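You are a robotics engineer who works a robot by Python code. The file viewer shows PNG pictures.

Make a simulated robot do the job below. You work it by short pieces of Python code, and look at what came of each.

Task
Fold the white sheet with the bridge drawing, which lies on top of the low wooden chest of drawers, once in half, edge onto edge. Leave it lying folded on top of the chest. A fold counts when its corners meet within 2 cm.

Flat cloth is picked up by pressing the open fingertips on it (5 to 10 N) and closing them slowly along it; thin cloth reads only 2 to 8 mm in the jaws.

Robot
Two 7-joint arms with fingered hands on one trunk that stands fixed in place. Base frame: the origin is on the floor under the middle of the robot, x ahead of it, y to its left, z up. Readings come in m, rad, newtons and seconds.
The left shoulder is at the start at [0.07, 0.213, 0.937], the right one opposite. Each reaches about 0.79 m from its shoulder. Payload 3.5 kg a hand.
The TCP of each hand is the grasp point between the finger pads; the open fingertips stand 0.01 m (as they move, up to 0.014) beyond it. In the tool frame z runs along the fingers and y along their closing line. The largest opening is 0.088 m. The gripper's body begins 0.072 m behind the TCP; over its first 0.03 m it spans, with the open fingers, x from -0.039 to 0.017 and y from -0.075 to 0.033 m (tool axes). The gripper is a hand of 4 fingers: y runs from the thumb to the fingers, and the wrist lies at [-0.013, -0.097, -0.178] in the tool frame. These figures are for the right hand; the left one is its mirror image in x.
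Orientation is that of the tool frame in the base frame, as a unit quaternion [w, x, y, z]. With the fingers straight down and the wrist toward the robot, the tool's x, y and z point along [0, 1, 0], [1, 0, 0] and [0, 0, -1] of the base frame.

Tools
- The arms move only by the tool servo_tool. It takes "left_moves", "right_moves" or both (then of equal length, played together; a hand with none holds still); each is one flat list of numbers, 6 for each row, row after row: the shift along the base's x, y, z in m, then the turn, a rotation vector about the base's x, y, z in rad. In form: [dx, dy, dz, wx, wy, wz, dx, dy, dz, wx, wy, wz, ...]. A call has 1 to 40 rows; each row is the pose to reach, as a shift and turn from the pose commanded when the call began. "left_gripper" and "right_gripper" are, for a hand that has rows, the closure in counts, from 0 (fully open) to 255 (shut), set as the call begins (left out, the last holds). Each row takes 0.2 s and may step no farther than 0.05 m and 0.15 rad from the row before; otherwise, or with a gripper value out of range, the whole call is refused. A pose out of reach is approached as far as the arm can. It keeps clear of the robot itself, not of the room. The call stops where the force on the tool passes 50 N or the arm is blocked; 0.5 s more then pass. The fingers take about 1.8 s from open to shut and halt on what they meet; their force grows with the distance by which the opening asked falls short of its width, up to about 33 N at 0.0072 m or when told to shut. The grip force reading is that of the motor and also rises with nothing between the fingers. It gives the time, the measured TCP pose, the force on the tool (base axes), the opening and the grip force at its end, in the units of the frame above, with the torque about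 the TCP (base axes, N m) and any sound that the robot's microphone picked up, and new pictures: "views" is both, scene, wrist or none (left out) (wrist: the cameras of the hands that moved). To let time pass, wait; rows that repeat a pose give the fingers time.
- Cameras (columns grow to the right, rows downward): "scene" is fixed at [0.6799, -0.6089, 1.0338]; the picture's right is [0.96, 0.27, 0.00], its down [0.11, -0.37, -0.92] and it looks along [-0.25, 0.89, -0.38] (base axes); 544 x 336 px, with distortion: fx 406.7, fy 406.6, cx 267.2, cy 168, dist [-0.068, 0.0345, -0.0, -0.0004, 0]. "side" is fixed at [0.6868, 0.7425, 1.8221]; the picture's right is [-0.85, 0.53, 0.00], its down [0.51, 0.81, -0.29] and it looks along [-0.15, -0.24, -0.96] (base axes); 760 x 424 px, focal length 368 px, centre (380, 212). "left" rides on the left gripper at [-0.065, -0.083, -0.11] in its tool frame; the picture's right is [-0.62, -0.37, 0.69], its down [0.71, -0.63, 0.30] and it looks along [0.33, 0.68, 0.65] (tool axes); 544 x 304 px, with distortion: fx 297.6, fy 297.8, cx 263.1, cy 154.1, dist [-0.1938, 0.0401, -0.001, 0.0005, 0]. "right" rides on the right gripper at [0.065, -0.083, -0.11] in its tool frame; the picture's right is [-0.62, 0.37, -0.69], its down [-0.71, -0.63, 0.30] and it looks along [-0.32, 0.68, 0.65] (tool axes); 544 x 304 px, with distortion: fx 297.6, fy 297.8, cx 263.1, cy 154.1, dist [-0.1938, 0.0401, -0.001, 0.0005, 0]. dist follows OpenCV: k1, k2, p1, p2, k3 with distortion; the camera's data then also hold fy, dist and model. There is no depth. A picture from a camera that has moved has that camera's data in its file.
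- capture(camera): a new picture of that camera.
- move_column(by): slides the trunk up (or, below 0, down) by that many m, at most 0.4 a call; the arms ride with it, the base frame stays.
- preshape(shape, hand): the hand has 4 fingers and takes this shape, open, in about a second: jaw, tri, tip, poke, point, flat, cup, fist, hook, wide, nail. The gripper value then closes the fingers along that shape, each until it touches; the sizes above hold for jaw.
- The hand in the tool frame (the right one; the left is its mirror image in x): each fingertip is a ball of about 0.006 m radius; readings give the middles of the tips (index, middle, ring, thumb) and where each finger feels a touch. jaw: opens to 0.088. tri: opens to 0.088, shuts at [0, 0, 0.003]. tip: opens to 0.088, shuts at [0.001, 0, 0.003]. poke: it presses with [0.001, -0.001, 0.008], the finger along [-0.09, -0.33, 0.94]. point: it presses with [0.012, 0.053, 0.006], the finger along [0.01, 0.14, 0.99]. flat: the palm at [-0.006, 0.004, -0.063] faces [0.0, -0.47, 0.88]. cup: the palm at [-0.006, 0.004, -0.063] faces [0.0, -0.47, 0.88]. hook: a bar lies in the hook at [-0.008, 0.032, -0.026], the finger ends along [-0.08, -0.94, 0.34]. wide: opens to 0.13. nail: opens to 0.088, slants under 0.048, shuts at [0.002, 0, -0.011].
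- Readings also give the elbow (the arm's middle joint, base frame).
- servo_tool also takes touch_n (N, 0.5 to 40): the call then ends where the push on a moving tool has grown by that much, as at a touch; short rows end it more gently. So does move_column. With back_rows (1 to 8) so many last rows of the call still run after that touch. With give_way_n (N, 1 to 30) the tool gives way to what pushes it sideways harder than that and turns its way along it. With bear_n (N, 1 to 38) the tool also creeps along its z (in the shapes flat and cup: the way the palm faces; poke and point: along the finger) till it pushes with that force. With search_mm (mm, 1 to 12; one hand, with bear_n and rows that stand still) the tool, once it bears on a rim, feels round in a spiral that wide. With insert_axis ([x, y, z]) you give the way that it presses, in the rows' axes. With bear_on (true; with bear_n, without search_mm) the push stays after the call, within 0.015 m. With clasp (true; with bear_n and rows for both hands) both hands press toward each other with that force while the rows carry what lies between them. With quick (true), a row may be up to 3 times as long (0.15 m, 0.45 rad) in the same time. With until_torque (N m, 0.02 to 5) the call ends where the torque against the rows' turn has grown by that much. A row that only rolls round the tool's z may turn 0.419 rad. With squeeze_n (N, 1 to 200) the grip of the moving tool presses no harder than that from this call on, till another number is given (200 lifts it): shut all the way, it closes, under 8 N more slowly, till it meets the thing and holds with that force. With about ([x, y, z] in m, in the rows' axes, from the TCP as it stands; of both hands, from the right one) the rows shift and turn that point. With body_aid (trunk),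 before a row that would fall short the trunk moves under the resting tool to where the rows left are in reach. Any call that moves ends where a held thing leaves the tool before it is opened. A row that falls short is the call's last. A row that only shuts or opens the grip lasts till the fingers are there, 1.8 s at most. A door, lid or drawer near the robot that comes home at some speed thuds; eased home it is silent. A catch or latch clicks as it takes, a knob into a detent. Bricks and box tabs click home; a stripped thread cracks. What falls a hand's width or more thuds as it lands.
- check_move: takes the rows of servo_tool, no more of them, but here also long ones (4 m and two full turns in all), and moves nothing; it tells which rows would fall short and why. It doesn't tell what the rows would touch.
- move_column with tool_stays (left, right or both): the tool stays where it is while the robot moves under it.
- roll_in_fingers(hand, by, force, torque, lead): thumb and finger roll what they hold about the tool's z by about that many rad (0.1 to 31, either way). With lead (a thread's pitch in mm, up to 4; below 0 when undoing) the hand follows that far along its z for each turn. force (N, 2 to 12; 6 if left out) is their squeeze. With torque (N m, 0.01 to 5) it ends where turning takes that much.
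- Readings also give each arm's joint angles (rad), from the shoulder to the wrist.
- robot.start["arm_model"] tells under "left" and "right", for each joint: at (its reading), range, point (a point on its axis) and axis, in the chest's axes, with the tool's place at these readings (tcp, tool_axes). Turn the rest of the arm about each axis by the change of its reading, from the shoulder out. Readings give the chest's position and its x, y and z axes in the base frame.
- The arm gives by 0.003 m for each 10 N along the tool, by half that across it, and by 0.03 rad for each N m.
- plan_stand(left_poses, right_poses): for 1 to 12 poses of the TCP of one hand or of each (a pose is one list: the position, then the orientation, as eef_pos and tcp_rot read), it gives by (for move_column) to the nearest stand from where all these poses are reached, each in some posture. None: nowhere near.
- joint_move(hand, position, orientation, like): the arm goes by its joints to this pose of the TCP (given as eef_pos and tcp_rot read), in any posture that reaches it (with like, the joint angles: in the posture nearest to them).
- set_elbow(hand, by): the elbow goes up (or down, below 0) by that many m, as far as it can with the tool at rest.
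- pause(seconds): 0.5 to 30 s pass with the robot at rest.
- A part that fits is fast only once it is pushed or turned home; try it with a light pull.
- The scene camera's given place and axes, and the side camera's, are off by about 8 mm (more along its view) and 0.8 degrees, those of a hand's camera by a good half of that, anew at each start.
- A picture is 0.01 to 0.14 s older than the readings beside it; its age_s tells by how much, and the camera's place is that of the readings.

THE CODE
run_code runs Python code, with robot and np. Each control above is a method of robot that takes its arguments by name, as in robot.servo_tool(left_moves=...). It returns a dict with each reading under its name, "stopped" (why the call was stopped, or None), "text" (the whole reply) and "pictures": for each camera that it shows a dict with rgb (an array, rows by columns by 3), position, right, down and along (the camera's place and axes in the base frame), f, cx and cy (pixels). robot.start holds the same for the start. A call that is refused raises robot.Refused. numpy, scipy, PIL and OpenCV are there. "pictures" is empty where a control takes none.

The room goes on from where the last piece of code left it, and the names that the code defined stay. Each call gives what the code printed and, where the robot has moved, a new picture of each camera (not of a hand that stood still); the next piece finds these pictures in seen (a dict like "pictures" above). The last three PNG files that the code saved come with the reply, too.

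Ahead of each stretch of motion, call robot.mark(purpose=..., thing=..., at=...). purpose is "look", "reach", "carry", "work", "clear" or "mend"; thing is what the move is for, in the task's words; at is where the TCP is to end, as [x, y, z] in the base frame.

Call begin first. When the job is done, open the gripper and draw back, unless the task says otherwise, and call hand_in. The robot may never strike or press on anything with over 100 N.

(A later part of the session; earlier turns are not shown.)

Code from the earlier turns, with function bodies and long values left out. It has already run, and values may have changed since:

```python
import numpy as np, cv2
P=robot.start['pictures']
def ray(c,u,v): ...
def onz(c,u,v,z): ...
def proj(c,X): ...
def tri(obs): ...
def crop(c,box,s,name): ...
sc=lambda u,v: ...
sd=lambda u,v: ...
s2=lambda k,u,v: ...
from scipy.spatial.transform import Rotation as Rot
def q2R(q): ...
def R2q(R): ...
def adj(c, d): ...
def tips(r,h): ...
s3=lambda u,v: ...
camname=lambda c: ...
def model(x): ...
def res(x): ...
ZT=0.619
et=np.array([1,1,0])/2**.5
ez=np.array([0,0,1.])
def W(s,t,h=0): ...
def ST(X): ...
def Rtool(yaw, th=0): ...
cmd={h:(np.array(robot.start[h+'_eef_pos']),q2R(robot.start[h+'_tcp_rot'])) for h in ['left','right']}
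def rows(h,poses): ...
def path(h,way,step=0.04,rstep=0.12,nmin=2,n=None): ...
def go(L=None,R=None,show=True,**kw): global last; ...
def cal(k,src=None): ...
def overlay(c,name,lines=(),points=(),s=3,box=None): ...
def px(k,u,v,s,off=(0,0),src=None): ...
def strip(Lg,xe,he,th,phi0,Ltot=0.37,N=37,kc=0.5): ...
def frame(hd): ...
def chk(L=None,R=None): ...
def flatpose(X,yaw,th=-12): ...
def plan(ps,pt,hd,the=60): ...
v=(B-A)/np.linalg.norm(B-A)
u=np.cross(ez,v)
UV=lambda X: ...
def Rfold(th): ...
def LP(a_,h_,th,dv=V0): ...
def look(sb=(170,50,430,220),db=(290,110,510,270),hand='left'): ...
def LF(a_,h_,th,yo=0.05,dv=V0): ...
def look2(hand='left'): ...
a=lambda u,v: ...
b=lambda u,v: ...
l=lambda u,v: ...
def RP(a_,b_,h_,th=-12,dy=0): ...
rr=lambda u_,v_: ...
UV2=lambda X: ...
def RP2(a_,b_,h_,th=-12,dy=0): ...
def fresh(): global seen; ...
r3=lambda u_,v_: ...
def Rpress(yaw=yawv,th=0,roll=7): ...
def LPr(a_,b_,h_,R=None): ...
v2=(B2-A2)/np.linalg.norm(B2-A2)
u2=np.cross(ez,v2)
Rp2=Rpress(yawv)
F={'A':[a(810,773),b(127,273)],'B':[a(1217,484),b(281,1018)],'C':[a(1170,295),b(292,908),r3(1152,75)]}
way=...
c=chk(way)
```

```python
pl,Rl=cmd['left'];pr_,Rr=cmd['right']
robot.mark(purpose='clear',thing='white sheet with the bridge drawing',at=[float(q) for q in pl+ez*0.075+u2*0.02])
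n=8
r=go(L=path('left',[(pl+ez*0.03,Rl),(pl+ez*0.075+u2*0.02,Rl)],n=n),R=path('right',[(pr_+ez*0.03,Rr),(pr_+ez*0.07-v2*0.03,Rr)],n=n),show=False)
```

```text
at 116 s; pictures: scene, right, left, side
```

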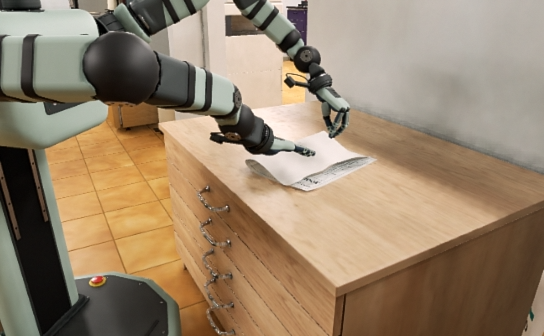

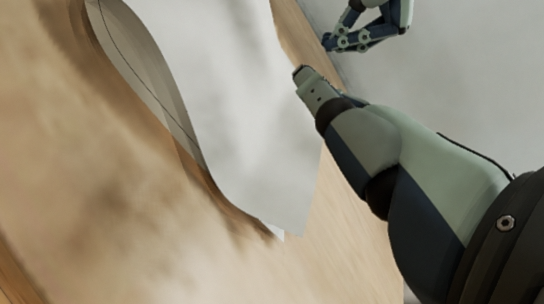

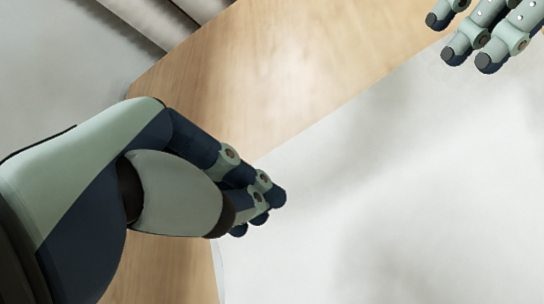

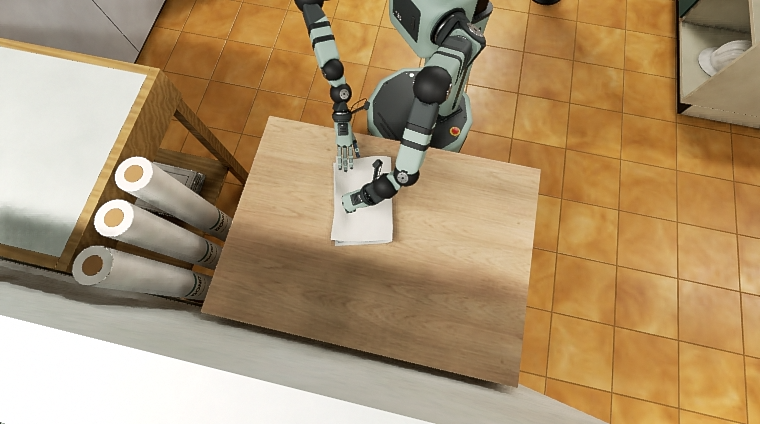

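```python
fresh();look2('right')
```

```text
at 116 s; pictures: v1.png, v2.png, v_hand.png
```

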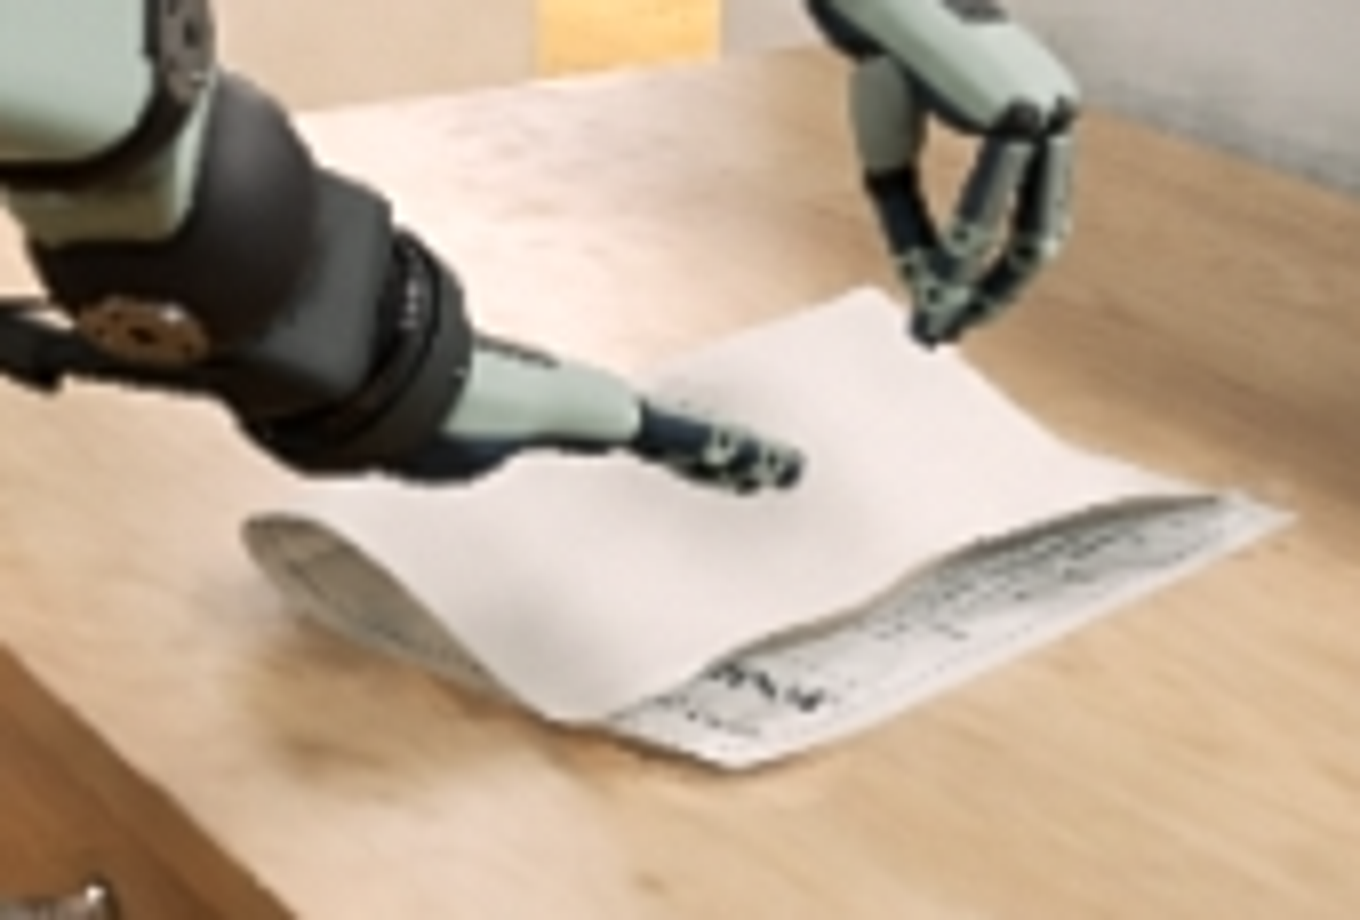

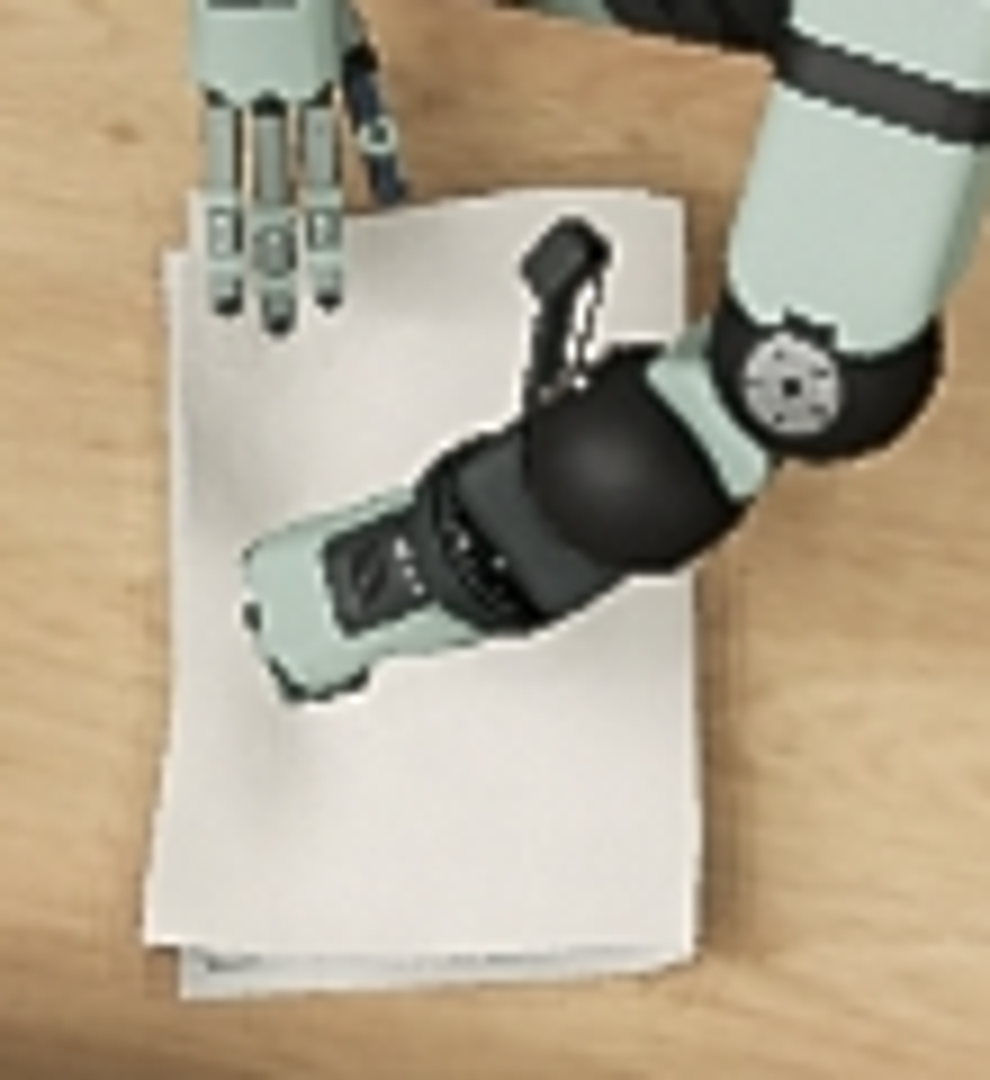

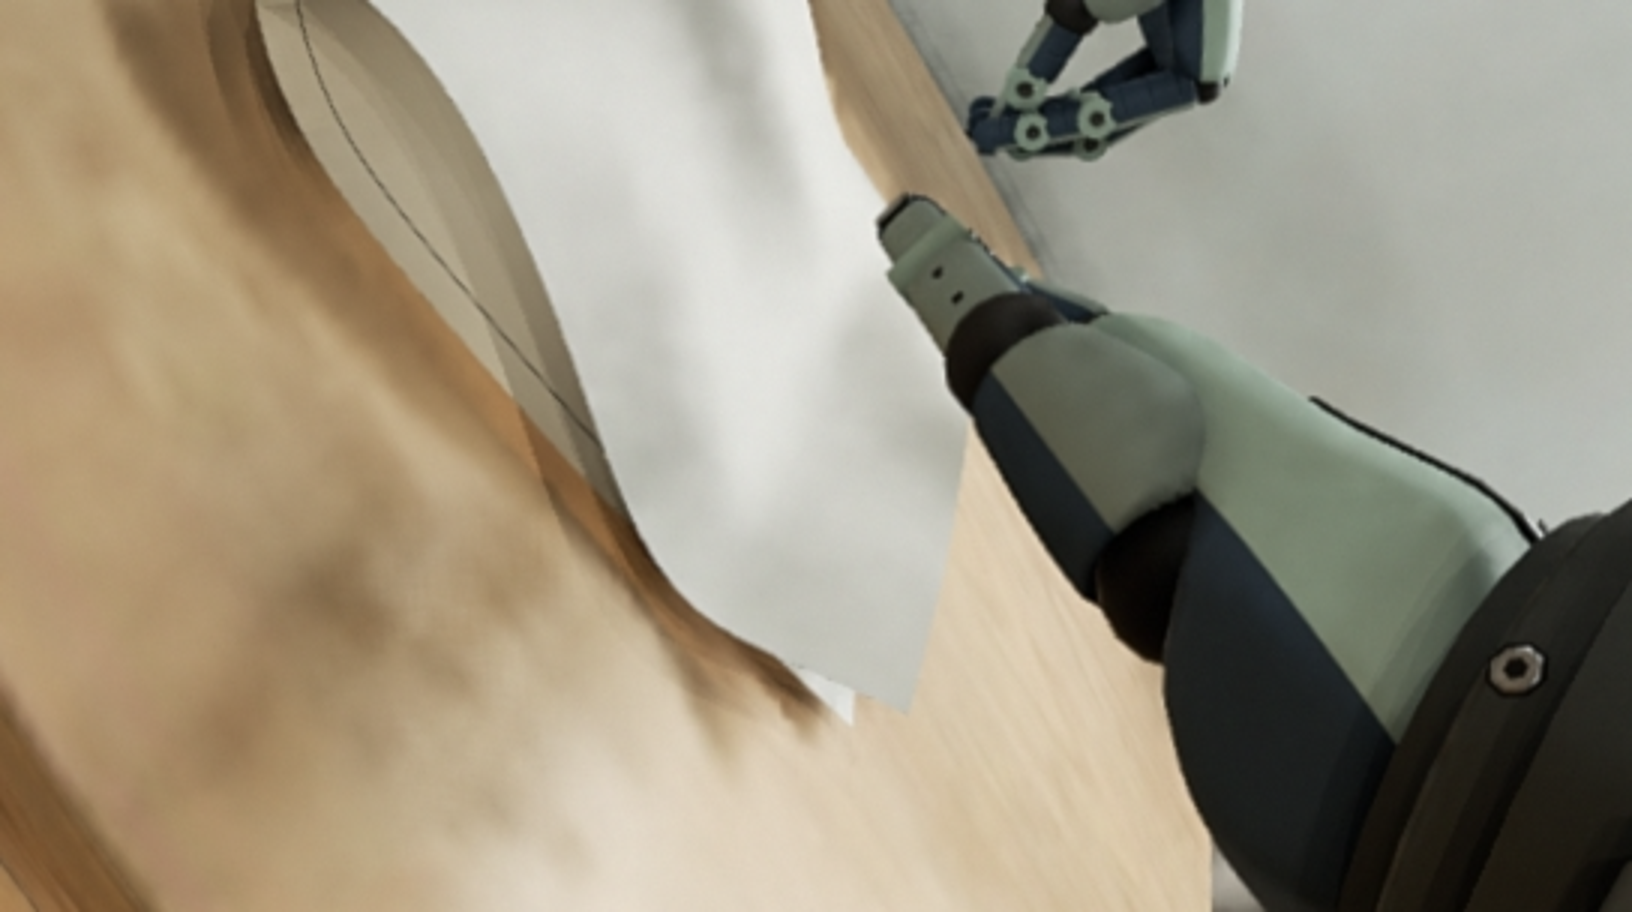

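```python
S5={k:dict(q) for k,q in seen.items()}
crop(seen['scene'],(270,160,330,205),18,'v1.png');crop(seen['scene'],(340,135,390,175),20,'v2.png');crop(seen['left'],(150,150,350,304),6,'v_hand.png')
F={'A':[a(730,772),b(163,252),r3(852,727)],'B':[a(1300,517),b(181,999)],'C':[a(1262,490),b(144,942)],'D':[a(712,660),b(190,190),r3(909,714)],'foldN':[a(243,527),b(682,198)],'foldF':[a(868,287),b(695,950)]}
for k,o in F.items():
    X,e=tri(o);print(k,np.round(UV2(X),4),e)
```

```text
A [ 0.019  -0.1585  0.0073] [np.float64(0.0017), np.float64(0.0022), np.float64(0.0011)]
B [-0.0384  0.1329  0.    ] [np.float64(0.0007), np.float64(0.0007)]
C [-0.0392  0.1104  0.0166] [np.float64(0.0077), np.float64(0.0077)]
D [ 0.0307 -0.1653  0.0366] [np.float64(0.0072), np.float64(0.0033), np.float64(0.0057)]
foldN [ 0.2174 -0.1229  0.0244] [np.float64(0.0005), np.float64(0.0005)]
foldF [0.1466 0.1694 0.0386] [np.float64(0.0002), np.float64(0.0002)]
at 116 s; pictures: v1.png, v2.png, v_hand.png
```

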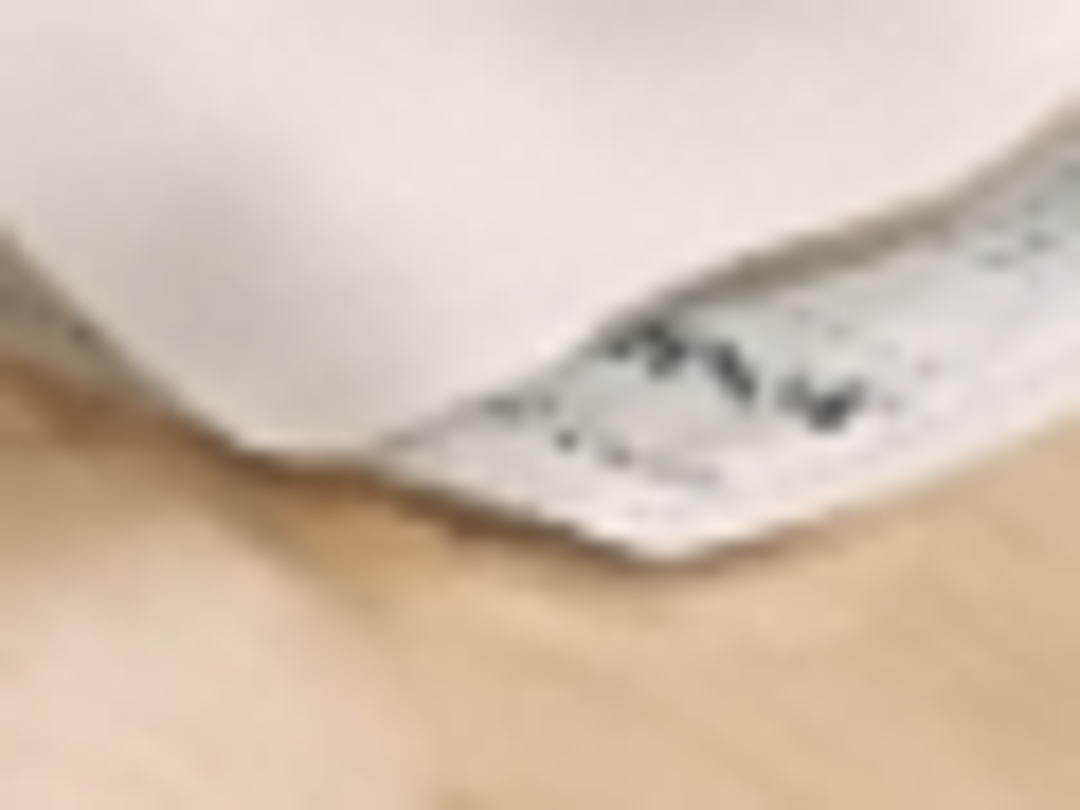

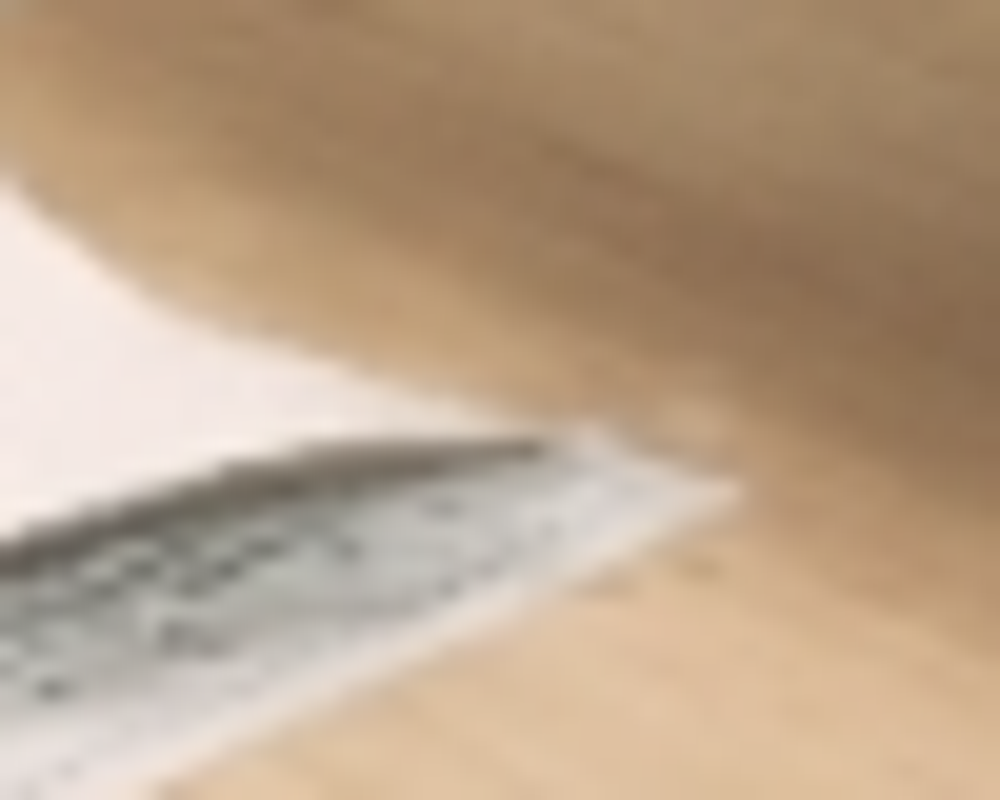

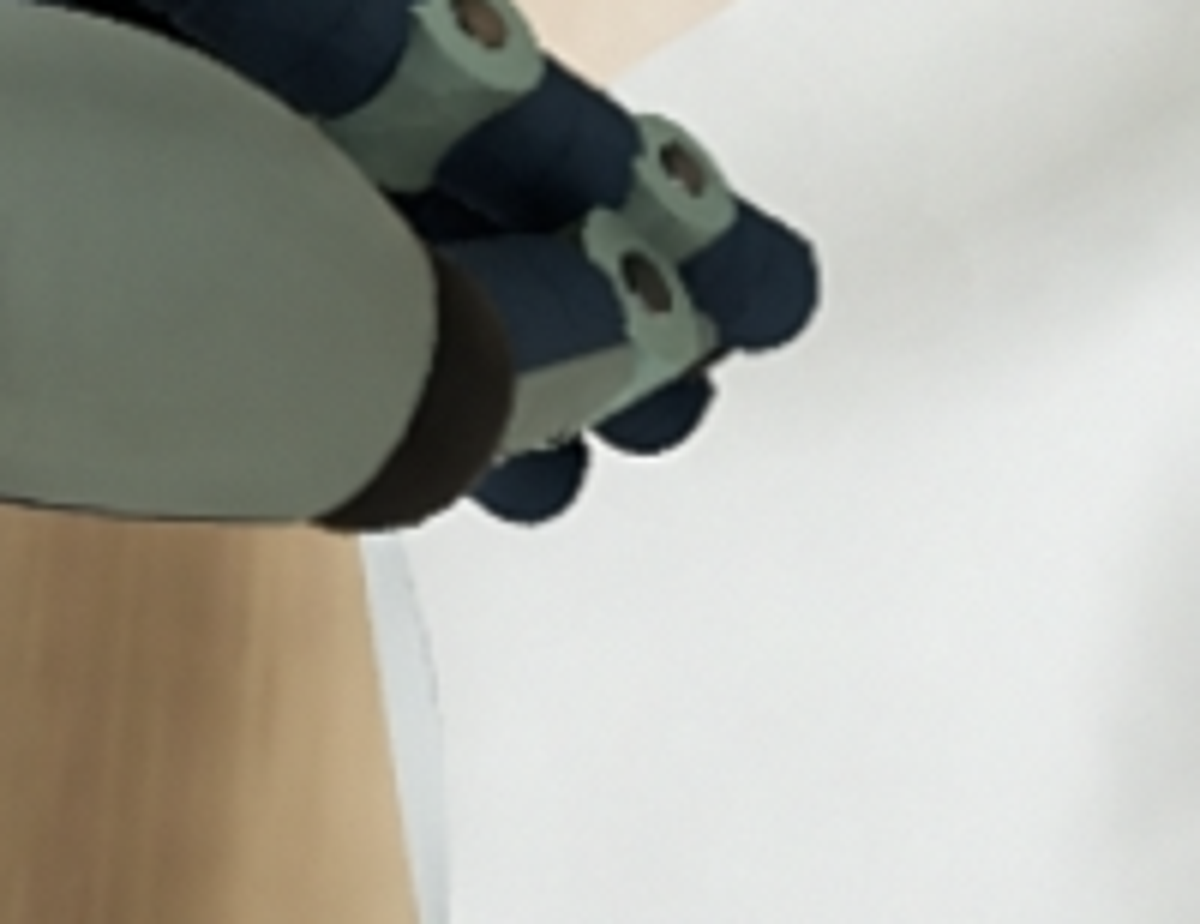

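```python
A2=tri(F['A'])[0];B2=tri(F['B'])[0];A3=A2.copy();A2[2]=B2[2]=ZT
v2=(B2-A2)/np.linalg.norm(B2-A2);u2=np.cross(ez,v2);M2=(A2+B2)/2;print(np.degrees(np.arctan2(u2@v,u2@u)),ST(A2),ST(B2))
X,e=tri([b(190,190),r3(909,714)]);print('D',UV2(X),e,(proj(cal('scene'),X)[0]-[270,160]+.5)*18)
print('A',UV2(A3))
for h_ in [0,0.005,0.01,0.015,0.02]:
    X=onz(*b(144,942),ZT+h_);print('C',np.round(UV2(X),4),np.round((proj(cal('scene'),X)[0]-[340,135]+.5)*20))
for k in ['foldN','foldF']: print(k,UV2(tri(F[k])[0]))
# near edge of the upper half from scene + right: intersect curve
def curve_tri(c1pts,c2pts):
    c2=[ray(*q) for q in c2pts];out=[]
    for q in c1pts:
        o,d=ray(*q);best=None
        for i in range(len(c2)-1):
            for k in np.linspace(0,1,30):
                o2=c2[i][0];d2=c2[i][1]*(1-k)+c2[i+1][1]*k;n=np.cross(d,d2);n/=np.linalg.norm(n);e=abs((o2-o)@n)
                if best is None or e<best[0]:
                    t=np.linalg.lstsq(np.c_[d,-d2],o2-o,rcond=None)[0][0];best=(e,o+d*t)
        out.append(np.r_[UV2(best[1]),best[0]])
    return np.round(out,4)
print(curve_tri([r3(*q) for q in [(370,0),(450,110),(520,250),(580,400),(625,510),(690,605),(790,665)]],[a(*q) for q in [(243,527),(290,512),(340,530),(400,585),(460,645),(520,695),(560,720),(600,724),(660,712),(700,700)]]))
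print(curve_tri([r3(*q) for q in [(262,20),(300,130),(400,265),(515,400),(610,505)]],[a(*q) for q in [(243,527),(270,580),(320,625),(400,660),(500,697),(600,730),(730,772)]]))
for uv in [(300,950),(450,953),(600,945)]: print([np.round(UV2(onz(*b(*uv),ZT+h_)),3) for h_ in (0.005,0.02)])
```

```text
1.1465133224301132 [0.28202717 0.13668929 0.        ] [0.36109426 0.42299095 0.        ]
D [ 0.01207889 -0.16173945  0.03282438] [np.float64(0.0003), np.float64(0.0003)] [528.97490757 383.95982591]
A [ 5.46905820e-17 -1.48509468e-01  7.31198085e-03]
C [-0.014   0.1266  0.    ] [760. 565.]
C [-0.0133  0.1278  0.005 ] [765. 527.]
C [-0.0126  0.1289  0.01  ] [769. 488.]
C [-0.012  0.13   0.015] [773. 449.]
C [-0.0113  0.1312  0.02  ] [777. 411.]
foldN [ 0.20149996 -0.15194634  0.02435682]
foldF [0.18859831 0.14855886 0.03856665]
[[ 2.081e-01 -8.550e-02 -1.060e-02  0.000e+00]
 [ 1.634e-01 -1.330e-01  1.970e-02  1.000e-04]
 [ 1.333e-01 -1.461e-01  2.110e-02  1.000e-04]
 [ 1.039e-01 -1.509e-01  1.280e-02  0.000e+00]
 [ 1.089e-01 -2.309e-01  7.350e-02  0.000e+00]
 [ 1.013e-01 -2.374e-01  7.770e-02  1.000e-04]
 [ 6.730e-02 -2.043e-01  5.350e-02  0.000e+00]]
[[ 2.015e-01 -1.408e-01  3.400e-03  0.000e+00]
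 [ 1.820e-01 -1.383e-01 -9.000e-03  1.500e-03]
 [ 1.456e-01 -1.534e-01  2.200e-03  0.000e+00]
 [ 1.206e-01 -2.196e-01  6.220e-02  1.000e-04]
 [ 8.370e-02 -1.563e-01  5.400e-03  0.000e+00]]
[array([0.044, 0.134, 0.005]), array([0.045, 0.137, 0.02 ])]
[array([0.099, 0.138, 0.005]), array([0.1  , 0.141, 0.02 ])]
[array([0.155, 0.138, 0.005]), array([0.155, 0.141, 0.02 ])]
at 116 s; pictures: none, as the robot has not moved
```

```python
Dp=X=tri([b(190,190),r3(909,714)])[0];Cp=onz(*b(144,942),ZT+0.018)
def onplane(q,P0,n):
    o,d=ray(*q);return o+d*((P0-o)@n)/(d@n)
n=np.cross(Cp-Dp,ez)
print('CD edge');print(np.round([UV2(onplane(a(*uv),Dp,n)) for uv in [(680,682),(720,658),(770,635),(860,603),(920,566),(980,538),(1050,517),(1150,495),(1230,494)]],3))
FN=tri(F['foldN'])[0];FF=tri(F['foldF'])[0]
n=np.cross(Dp-FN,ez);print('upper near edge');print(np.round([UV2(onplane(a(*uv),Dp,n)) for uv in [(243,527),(270,514),(310,518),(350,540),(400,585),(460,645),(520,697),(555,720),(600,722),(680,690)]],3))
print(np.round([UV2(onplane(r3(*uv),Dp,n)) for uv in [(370,0),(450,110),(520,250),(580,400),(625,510),(690,605),(790,665),(909,714)]],3))
n=np.cross(A3-FN,ez);print('lower near edge');print(np.round([UV2(onplane(a(*uv),A3,n)) for uv in [(243,527),(270,580),(320,625),(400,660),(500,697),(600,730),(730,772)]],3))
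n=np.cross(Cp-FF,ez);print('upper far edge');print(np.round([UV2(onplane(a(*uv),Cp,n)) for uv in [(868,287),(940,345),(1000,400),(1060,443),(1150,467),(1240,492)]],3))
```

```text
CD edge
[[ 0.012 -0.16   0.035]
 [ 0.011 -0.144  0.037]
 [ 0.009 -0.125  0.039]
 [ 0.006 -0.088  0.038]
 [ 0.004 -0.063  0.043]
 [ 0.002 -0.037  0.045]
 [-0.001 -0.005  0.043]
 [-0.005  0.044  0.038]
 [-0.008  0.086  0.028]]
upper near edge
[[ 0.201 -0.152  0.024]
 [ 0.187 -0.153  0.033]
 [ 0.168 -0.154  0.037]
 [ 0.149 -0.155  0.036]
 [ 0.126 -0.156  0.028]
 [ 0.099 -0.157  0.017]
 [ 0.073 -0.159  0.009]
 [ 0.059 -0.159  0.007]
 [ 0.041 -0.16   0.013]
 [ 0.01  -0.162  0.034]]
[[ 0.182 -0.153  0.034]
 [ 0.159 -0.154  0.034]
 [ 0.133 -0.155  0.028]
 [ 0.105 -0.157  0.018]
 [ 0.082 -0.158  0.009]
 [ 0.057 -0.159  0.006]
 [ 0.034 -0.161  0.017]
 [ 0.012 -0.162  0.033]]
lower near edge
[[ 0.201 -0.152  0.024]
 [ 0.189 -0.152  0.01 ]
 [ 0.166 -0.151  0.001]
 [ 0.131 -0.151  0.   ]
 [ 0.09  -0.15   0.001]
 [ 0.05  -0.149  0.004]
 [ 0.002 -0.149  0.007]]
upper far edge
[[0.189 0.149 0.039]
 [0.152 0.145 0.025]
 [0.122 0.143 0.012]
 [0.094 0.14  0.004]
 [0.054 0.137 0.007]
 [0.016 0.133 0.009]]
at 116 s; pictures: none, as the robot has not moved
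```

```python
yv=np.degrees(np.arctan2(v2[1],v2[0]));print(yv)
c0=M2+u2*0.19
def transfer(k,c0,y0,c1,y1): return (c0+(c1-c0)*k,Rtool(y0+(y1-y0)*k))
SC=0.30
c1=W(SC,0.19-0.056,0.011)
Lapp=[(M2+u2*0.13+ez*0.09,Rtool(25)),(M2+u2*0.176+ez*0.06,Rtool(yv)),(M2+u2*0.186+ez*0.03,Rtool(yv)),(c0+ez*0.013,Rtool(yv))]
Ltr=[transfer(k,c0+ez*0.011,yv,c1,-45) for k in (0.25,0.5,0.75,1)]
def straddle(s_,tilt,dz=0,a_=0.022,half=0.031,yaw=45):
    R=Rtool(yaw,-tilt);return (W(s_,a_,0.0085+dz)-R@np.array([0,half,0.003]),R)
Rrdy=(W(0.25,-0.06,0.13),Rtool(45,-5))
Rd=[]
for s_ in (SC+0.122,SC+0.04,SC-0.04,SC-0.122): Rd+=[straddle(s_,0,0.05),straddle(s_,0),straddle(s_,25),straddle(s_,50),straddle(s_,0,0.03)]
Ls=Lapp+Ltr;Rs=[Rrdy]*len(Ls)+Rd;Ls=Ls+[Ltr[-1]]*len(Rd)
t=robot.check_move(left_moves=rows('left',Ls),right_moves=rows('right',Rs))['text'];print(t)
# the top drawer's handle
for uv in [(230,435),(310,512),(195,455),(245,520)]:
    q=(cal('scene',P),150+(uv[0]+.5)/4-.5,80+(uv[1]+.5)/4-.5)
    print([np.round(ST(onplane(q,W(0,tt),et)),3) for tt in (0.01,-0.03)])
```

```text
60.43839942825587
right hand would fall short: row 12, 13, 14, 15 (row 12: joint 2 at its end (1 is at the shoulder); short by 0.008 m and 0.262 rad; another posture of the arm reaches the last pose; with body_aid the robot looks for a place from which the rows are in reach)
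left fingertips at the last pose, as now bent (base frame): [[0.524, 0.201, 0.628], [0.535, 0.21, 0.628], [0.545, 0.219, 0.631], [0.531, 0.202, 0.632]]
right fingertips at the last pose, as now bent (base frame): [[0.564, 0.081, 0.68], [0.58, 0.07, 0.671], [0.591, 0.055, 0.679], [0.522, 0.073, 0.698]]
[array([ 0.572,  0.01 , -0.079]), array([ 0.461, -0.03 , -0.022])]
[array([ 0.438,  0.01 , -0.074]), array([ 0.343, -0.03 , -0.019])]
[array([ 0.65 ,  0.01 , -0.128]), array([ 0.53 , -0.03 , -0.066])]
[array([ 0.554,  0.01 , -0.136]), array([ 0.445, -0.03 , -0.073])]
at 116 s; pictures: scene, side
```

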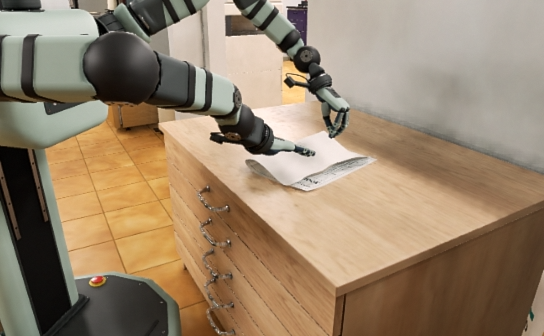

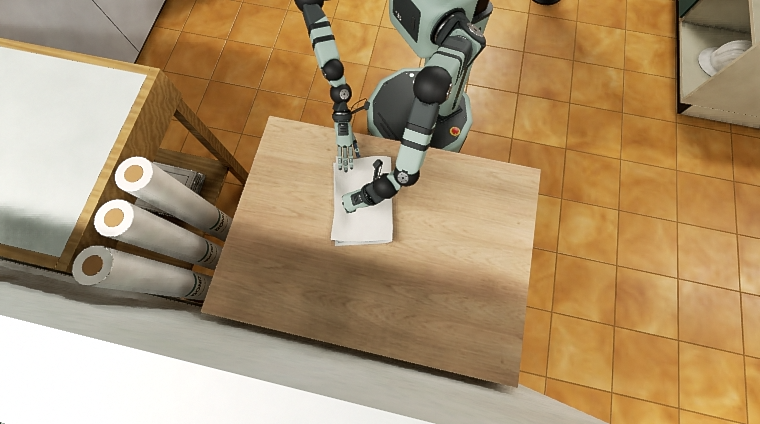

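```python
for SC in (0.25,0.23):
    c1=W(SC,0.19-0.056,0.011)
    Ltr=[transfer(k,c0+ez*0.011,yv,c1,-45) for k in (0.25,0.5,0.75,1)]
    Rrdy=(W(0.25,-0.06,0.13),Rtool(45,-5))
    Rd=[]
    for s_ in (SC+0.122,SC+0.04,SC-0.04,SC-0.122): Rd+=[straddle(s_,0,0.05),straddle(s_,0),straddle(s_,25),straddle(s_,50),straddle(s_,0,0.03)]
    Ls=Lapp+Ltr;Rs=[Rrdy]*len(Ls)+Rd;Ls=Ls+[Ltr[-1]]*len(Rd)
    print(SC,chk(Ls,Rs))
```

```text
0.25 every row is in reach
0.23 every row is in reach
at 116 s; pictures: scene, side
```

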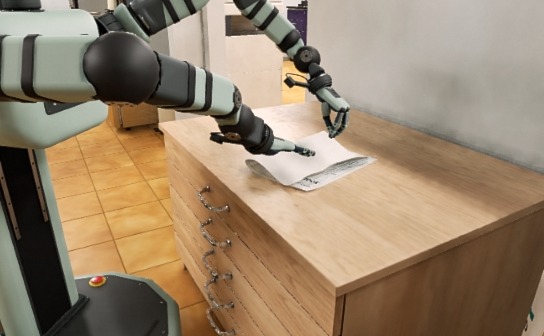

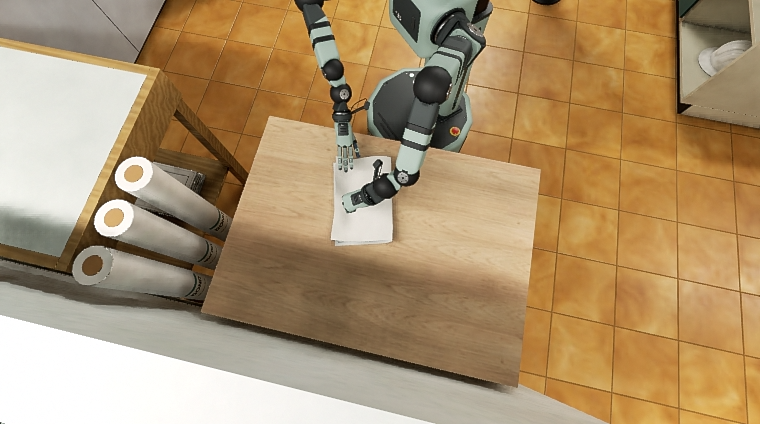

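```python
SC=0.25;c1=W(SC,0.19-0.056,0.011)
robot.mark(purpose='mend',thing='white sheet with the bridge drawing',at=[float(q) for q in c0+ez*0.011])
n=16
r=go(L=path('left',Lapp[:2],n=n),R=path('right',[Rrdy],n=n),left_gripper=0,show=False)
r=go(L=path('left',Lapp[2:],step=0.01),show=False)
r=go(L=[cmd['left']]*4,bear_n=3,insert_axis=[0,0,-1],show=False)
print(np.round(UV2(tips(r,'left')),4),r['left_ft_force'],r['stopped'])
```

```text
[[ 0.1889  0.0496  0.0098]
 [ 0.2028  0.0517  0.0092]
 [ 0.2162  0.0527  0.0117]
 [ 0.1932 -0.0488  0.0102]] [0.3, -1.3, 3.4] None
at 122 s; pictures: scene, right, left, side
```

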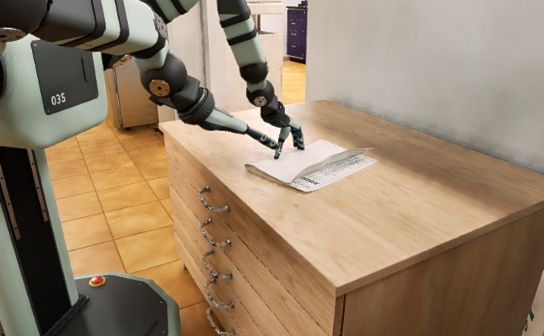

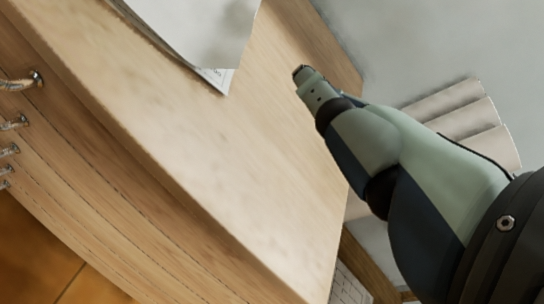

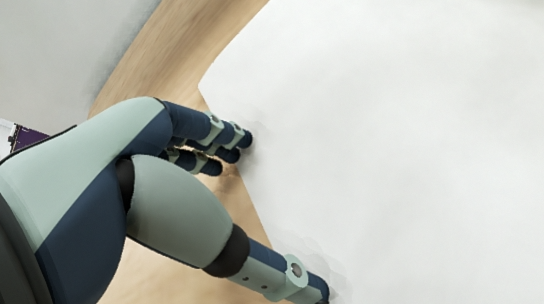

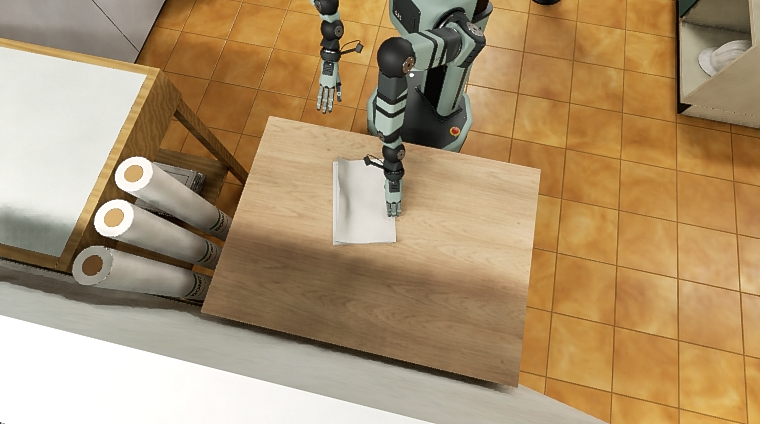

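```python
fresh();look2('left')
```

```text
at 123 s; pictures: v1.png, v2.png, v_hand.png
```

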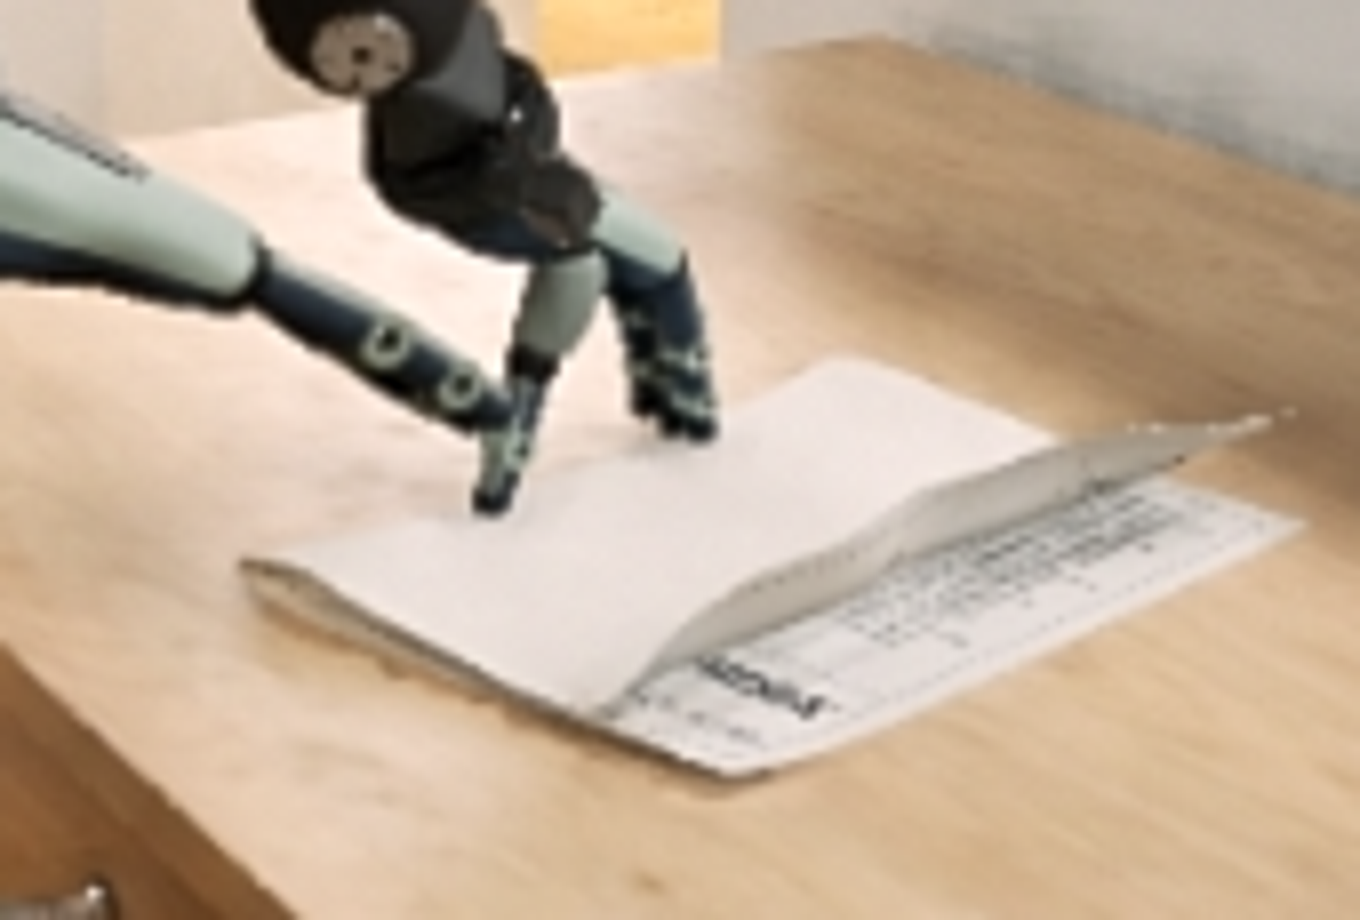

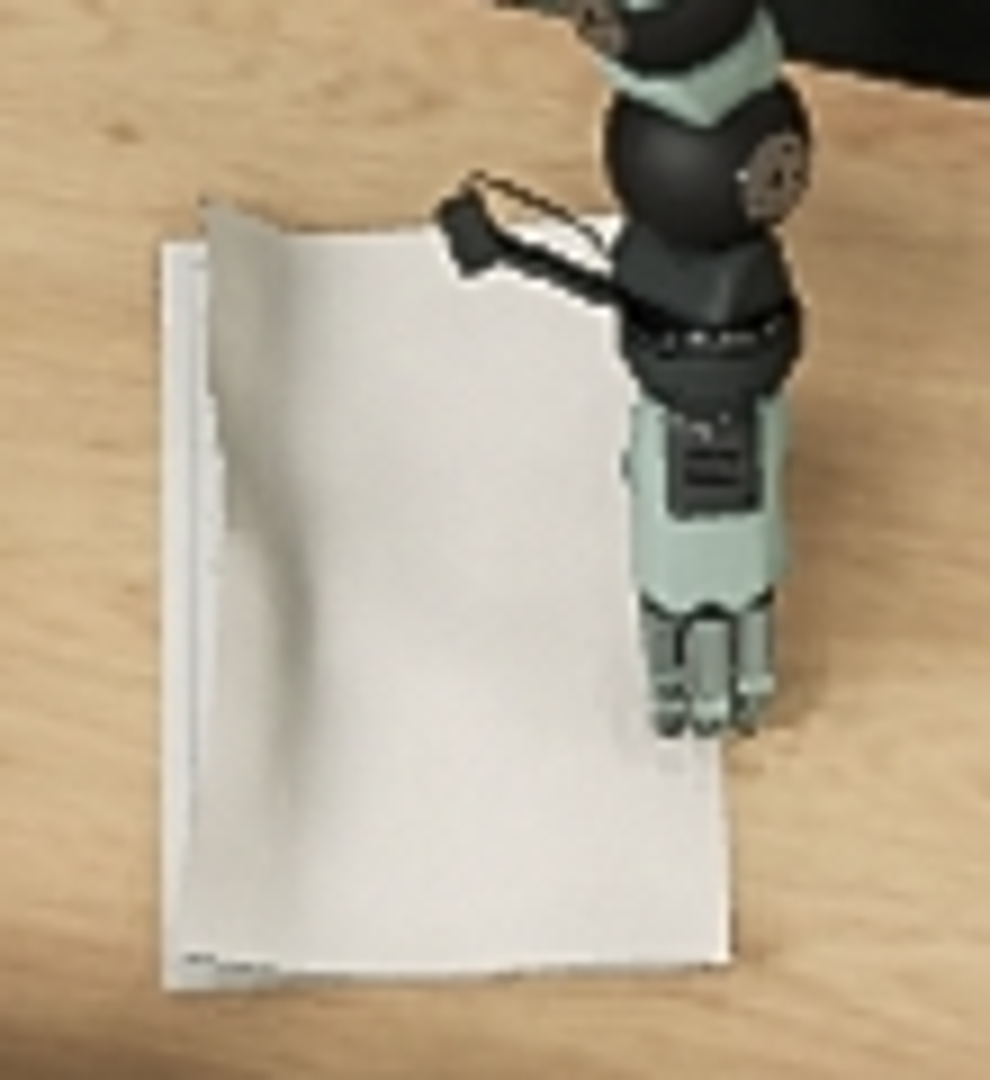

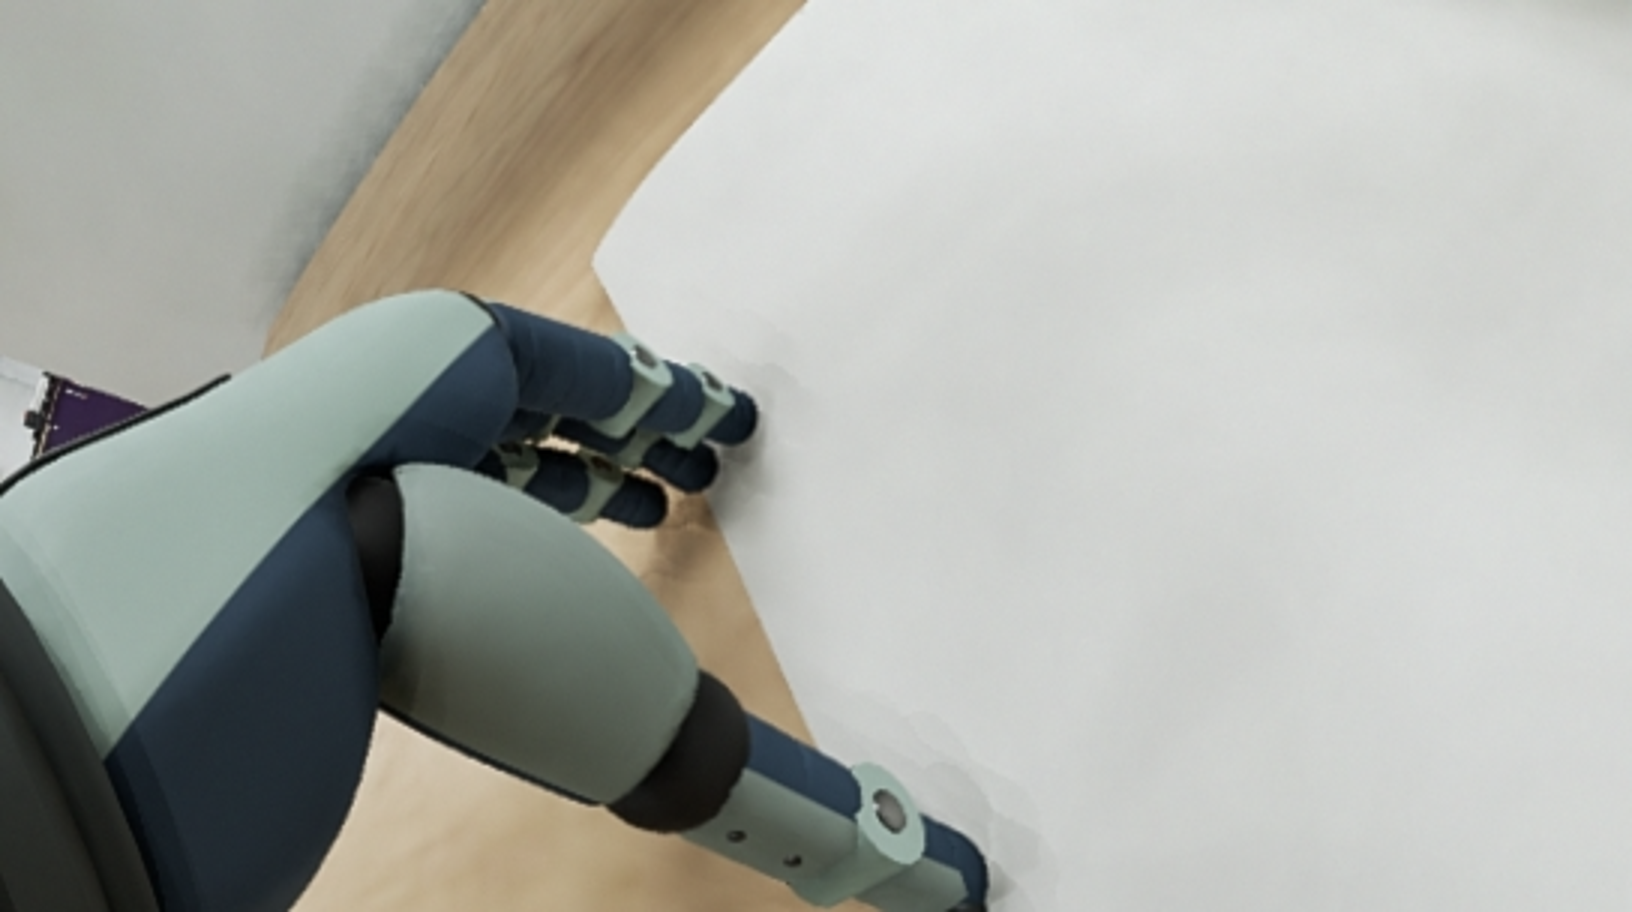

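```python
def setframe(Aq,Bq):
    global A2,B2,u2,v2,M2
    A2=Aq.copy();B2=Bq.copy();A2[2]=B2[2]=ZT
    v2=(B2-A2)/np.linalg.norm(B2-A2);u2=np.cross(ez,v2);M2=(A2+B2)/2
    print('v yaw',round(np.degrees(np.arctan2(v2[1],v2[0])),2),'A',np.round(ST(A2),4),'B',np.round(ST(B2),4),'len',round(np.linalg.norm(B2-A2),4))
setframe(tri([a(730,780),b(160,241)])[0],tri([a(1308,523),b(164,992)])[0])
p0,R0=cmd['left'];print(UV2(p0),np.degrees(np.arctan2(R0[1,1],R0[0,1])))
rel=UV2(p0);rot=-45-np.degrees(np.arctan2(v2[1],v2[0]))
p1=W(SC-rel[1],rel[0]-0.056,rel[2]);print(rot,ST(p1))
def tr(k): return (p0+(p1-p0)*k,Rot.from_rotvec(ez*np.radians(rot*k)).as_matrix()@R0)
robot.mark(purpose='mend',thing='white sheet with the bridge drawing',at=[float(q) for q in p1])
r=go(L=path('left',[tr(0.33)],step=0.011,rstep=0.07),bear_n=2.5,insert_axis=[0,0,-1],show=False)
print(np.round(ST(tips(r,'left')),4),r['left_ft_force'],r['stopped'])
```

```text
v yaw 59.87 A [0.2781 0.1328 0.    ] B [0.3548 0.4214 0.    ] len 0.2986
[0.19755294 0.00313751 0.0114    ] 60.45426797190166
-104.8676639775789 [0.24686249 0.14155294 0.0114    ]
[[0.4006 0.2441 0.0091]
 [0.4135 0.2502 0.0076]
 [0.4254 0.2559 0.011 ]
 [0.4368 0.1525 0.0098]] [0.0, -0.4, 4.1] None
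at 126 s; pictures: scene, left, side
```

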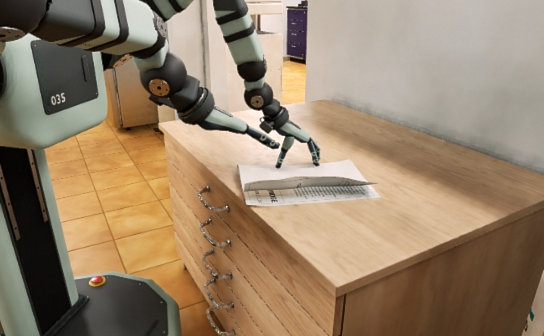

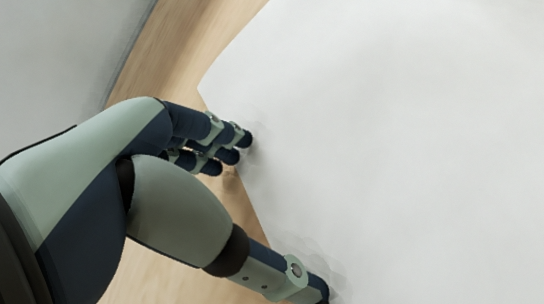

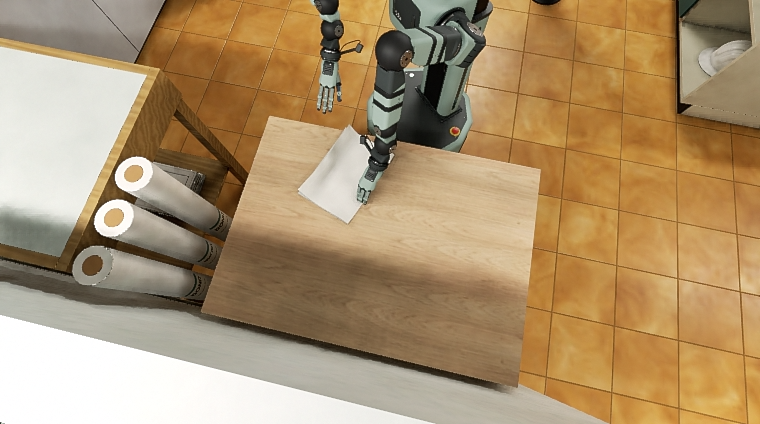

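```python
dz=cmd['left'][0][2]-p0[2]
q=tr(1);r=go(L=path('left',[(q[0]+ez*dz,q[1])],step=0.011,rstep=0.07),bear_n=2.5,insert_axis=[0,0,-1],show=False)
print(np.round(ST(tips(r,'left')),4),r['left_ft_force'],r['stopped'])
r=robot.preshape(shape='jaw',hand='right');print(r['right_fingertips'],r['right_width'])
```

```text
[[0.1979 0.1391 0.0093]
 [0.1964 0.1524 0.0081]
 [0.195  0.1664 0.0111]
 [0.2969 0.1421 0.0087]] [0.0, 1.0, 3.5] None
[[0.005, 0.0497, 0.0023], [-0.0087, 0.0529, 0.0027], [-0.0238, 0.0545, -0.0008], [0.007, -0.0434, 0.0024]] 0.0811
at 132 s; pictures: scene, right, left, side
```

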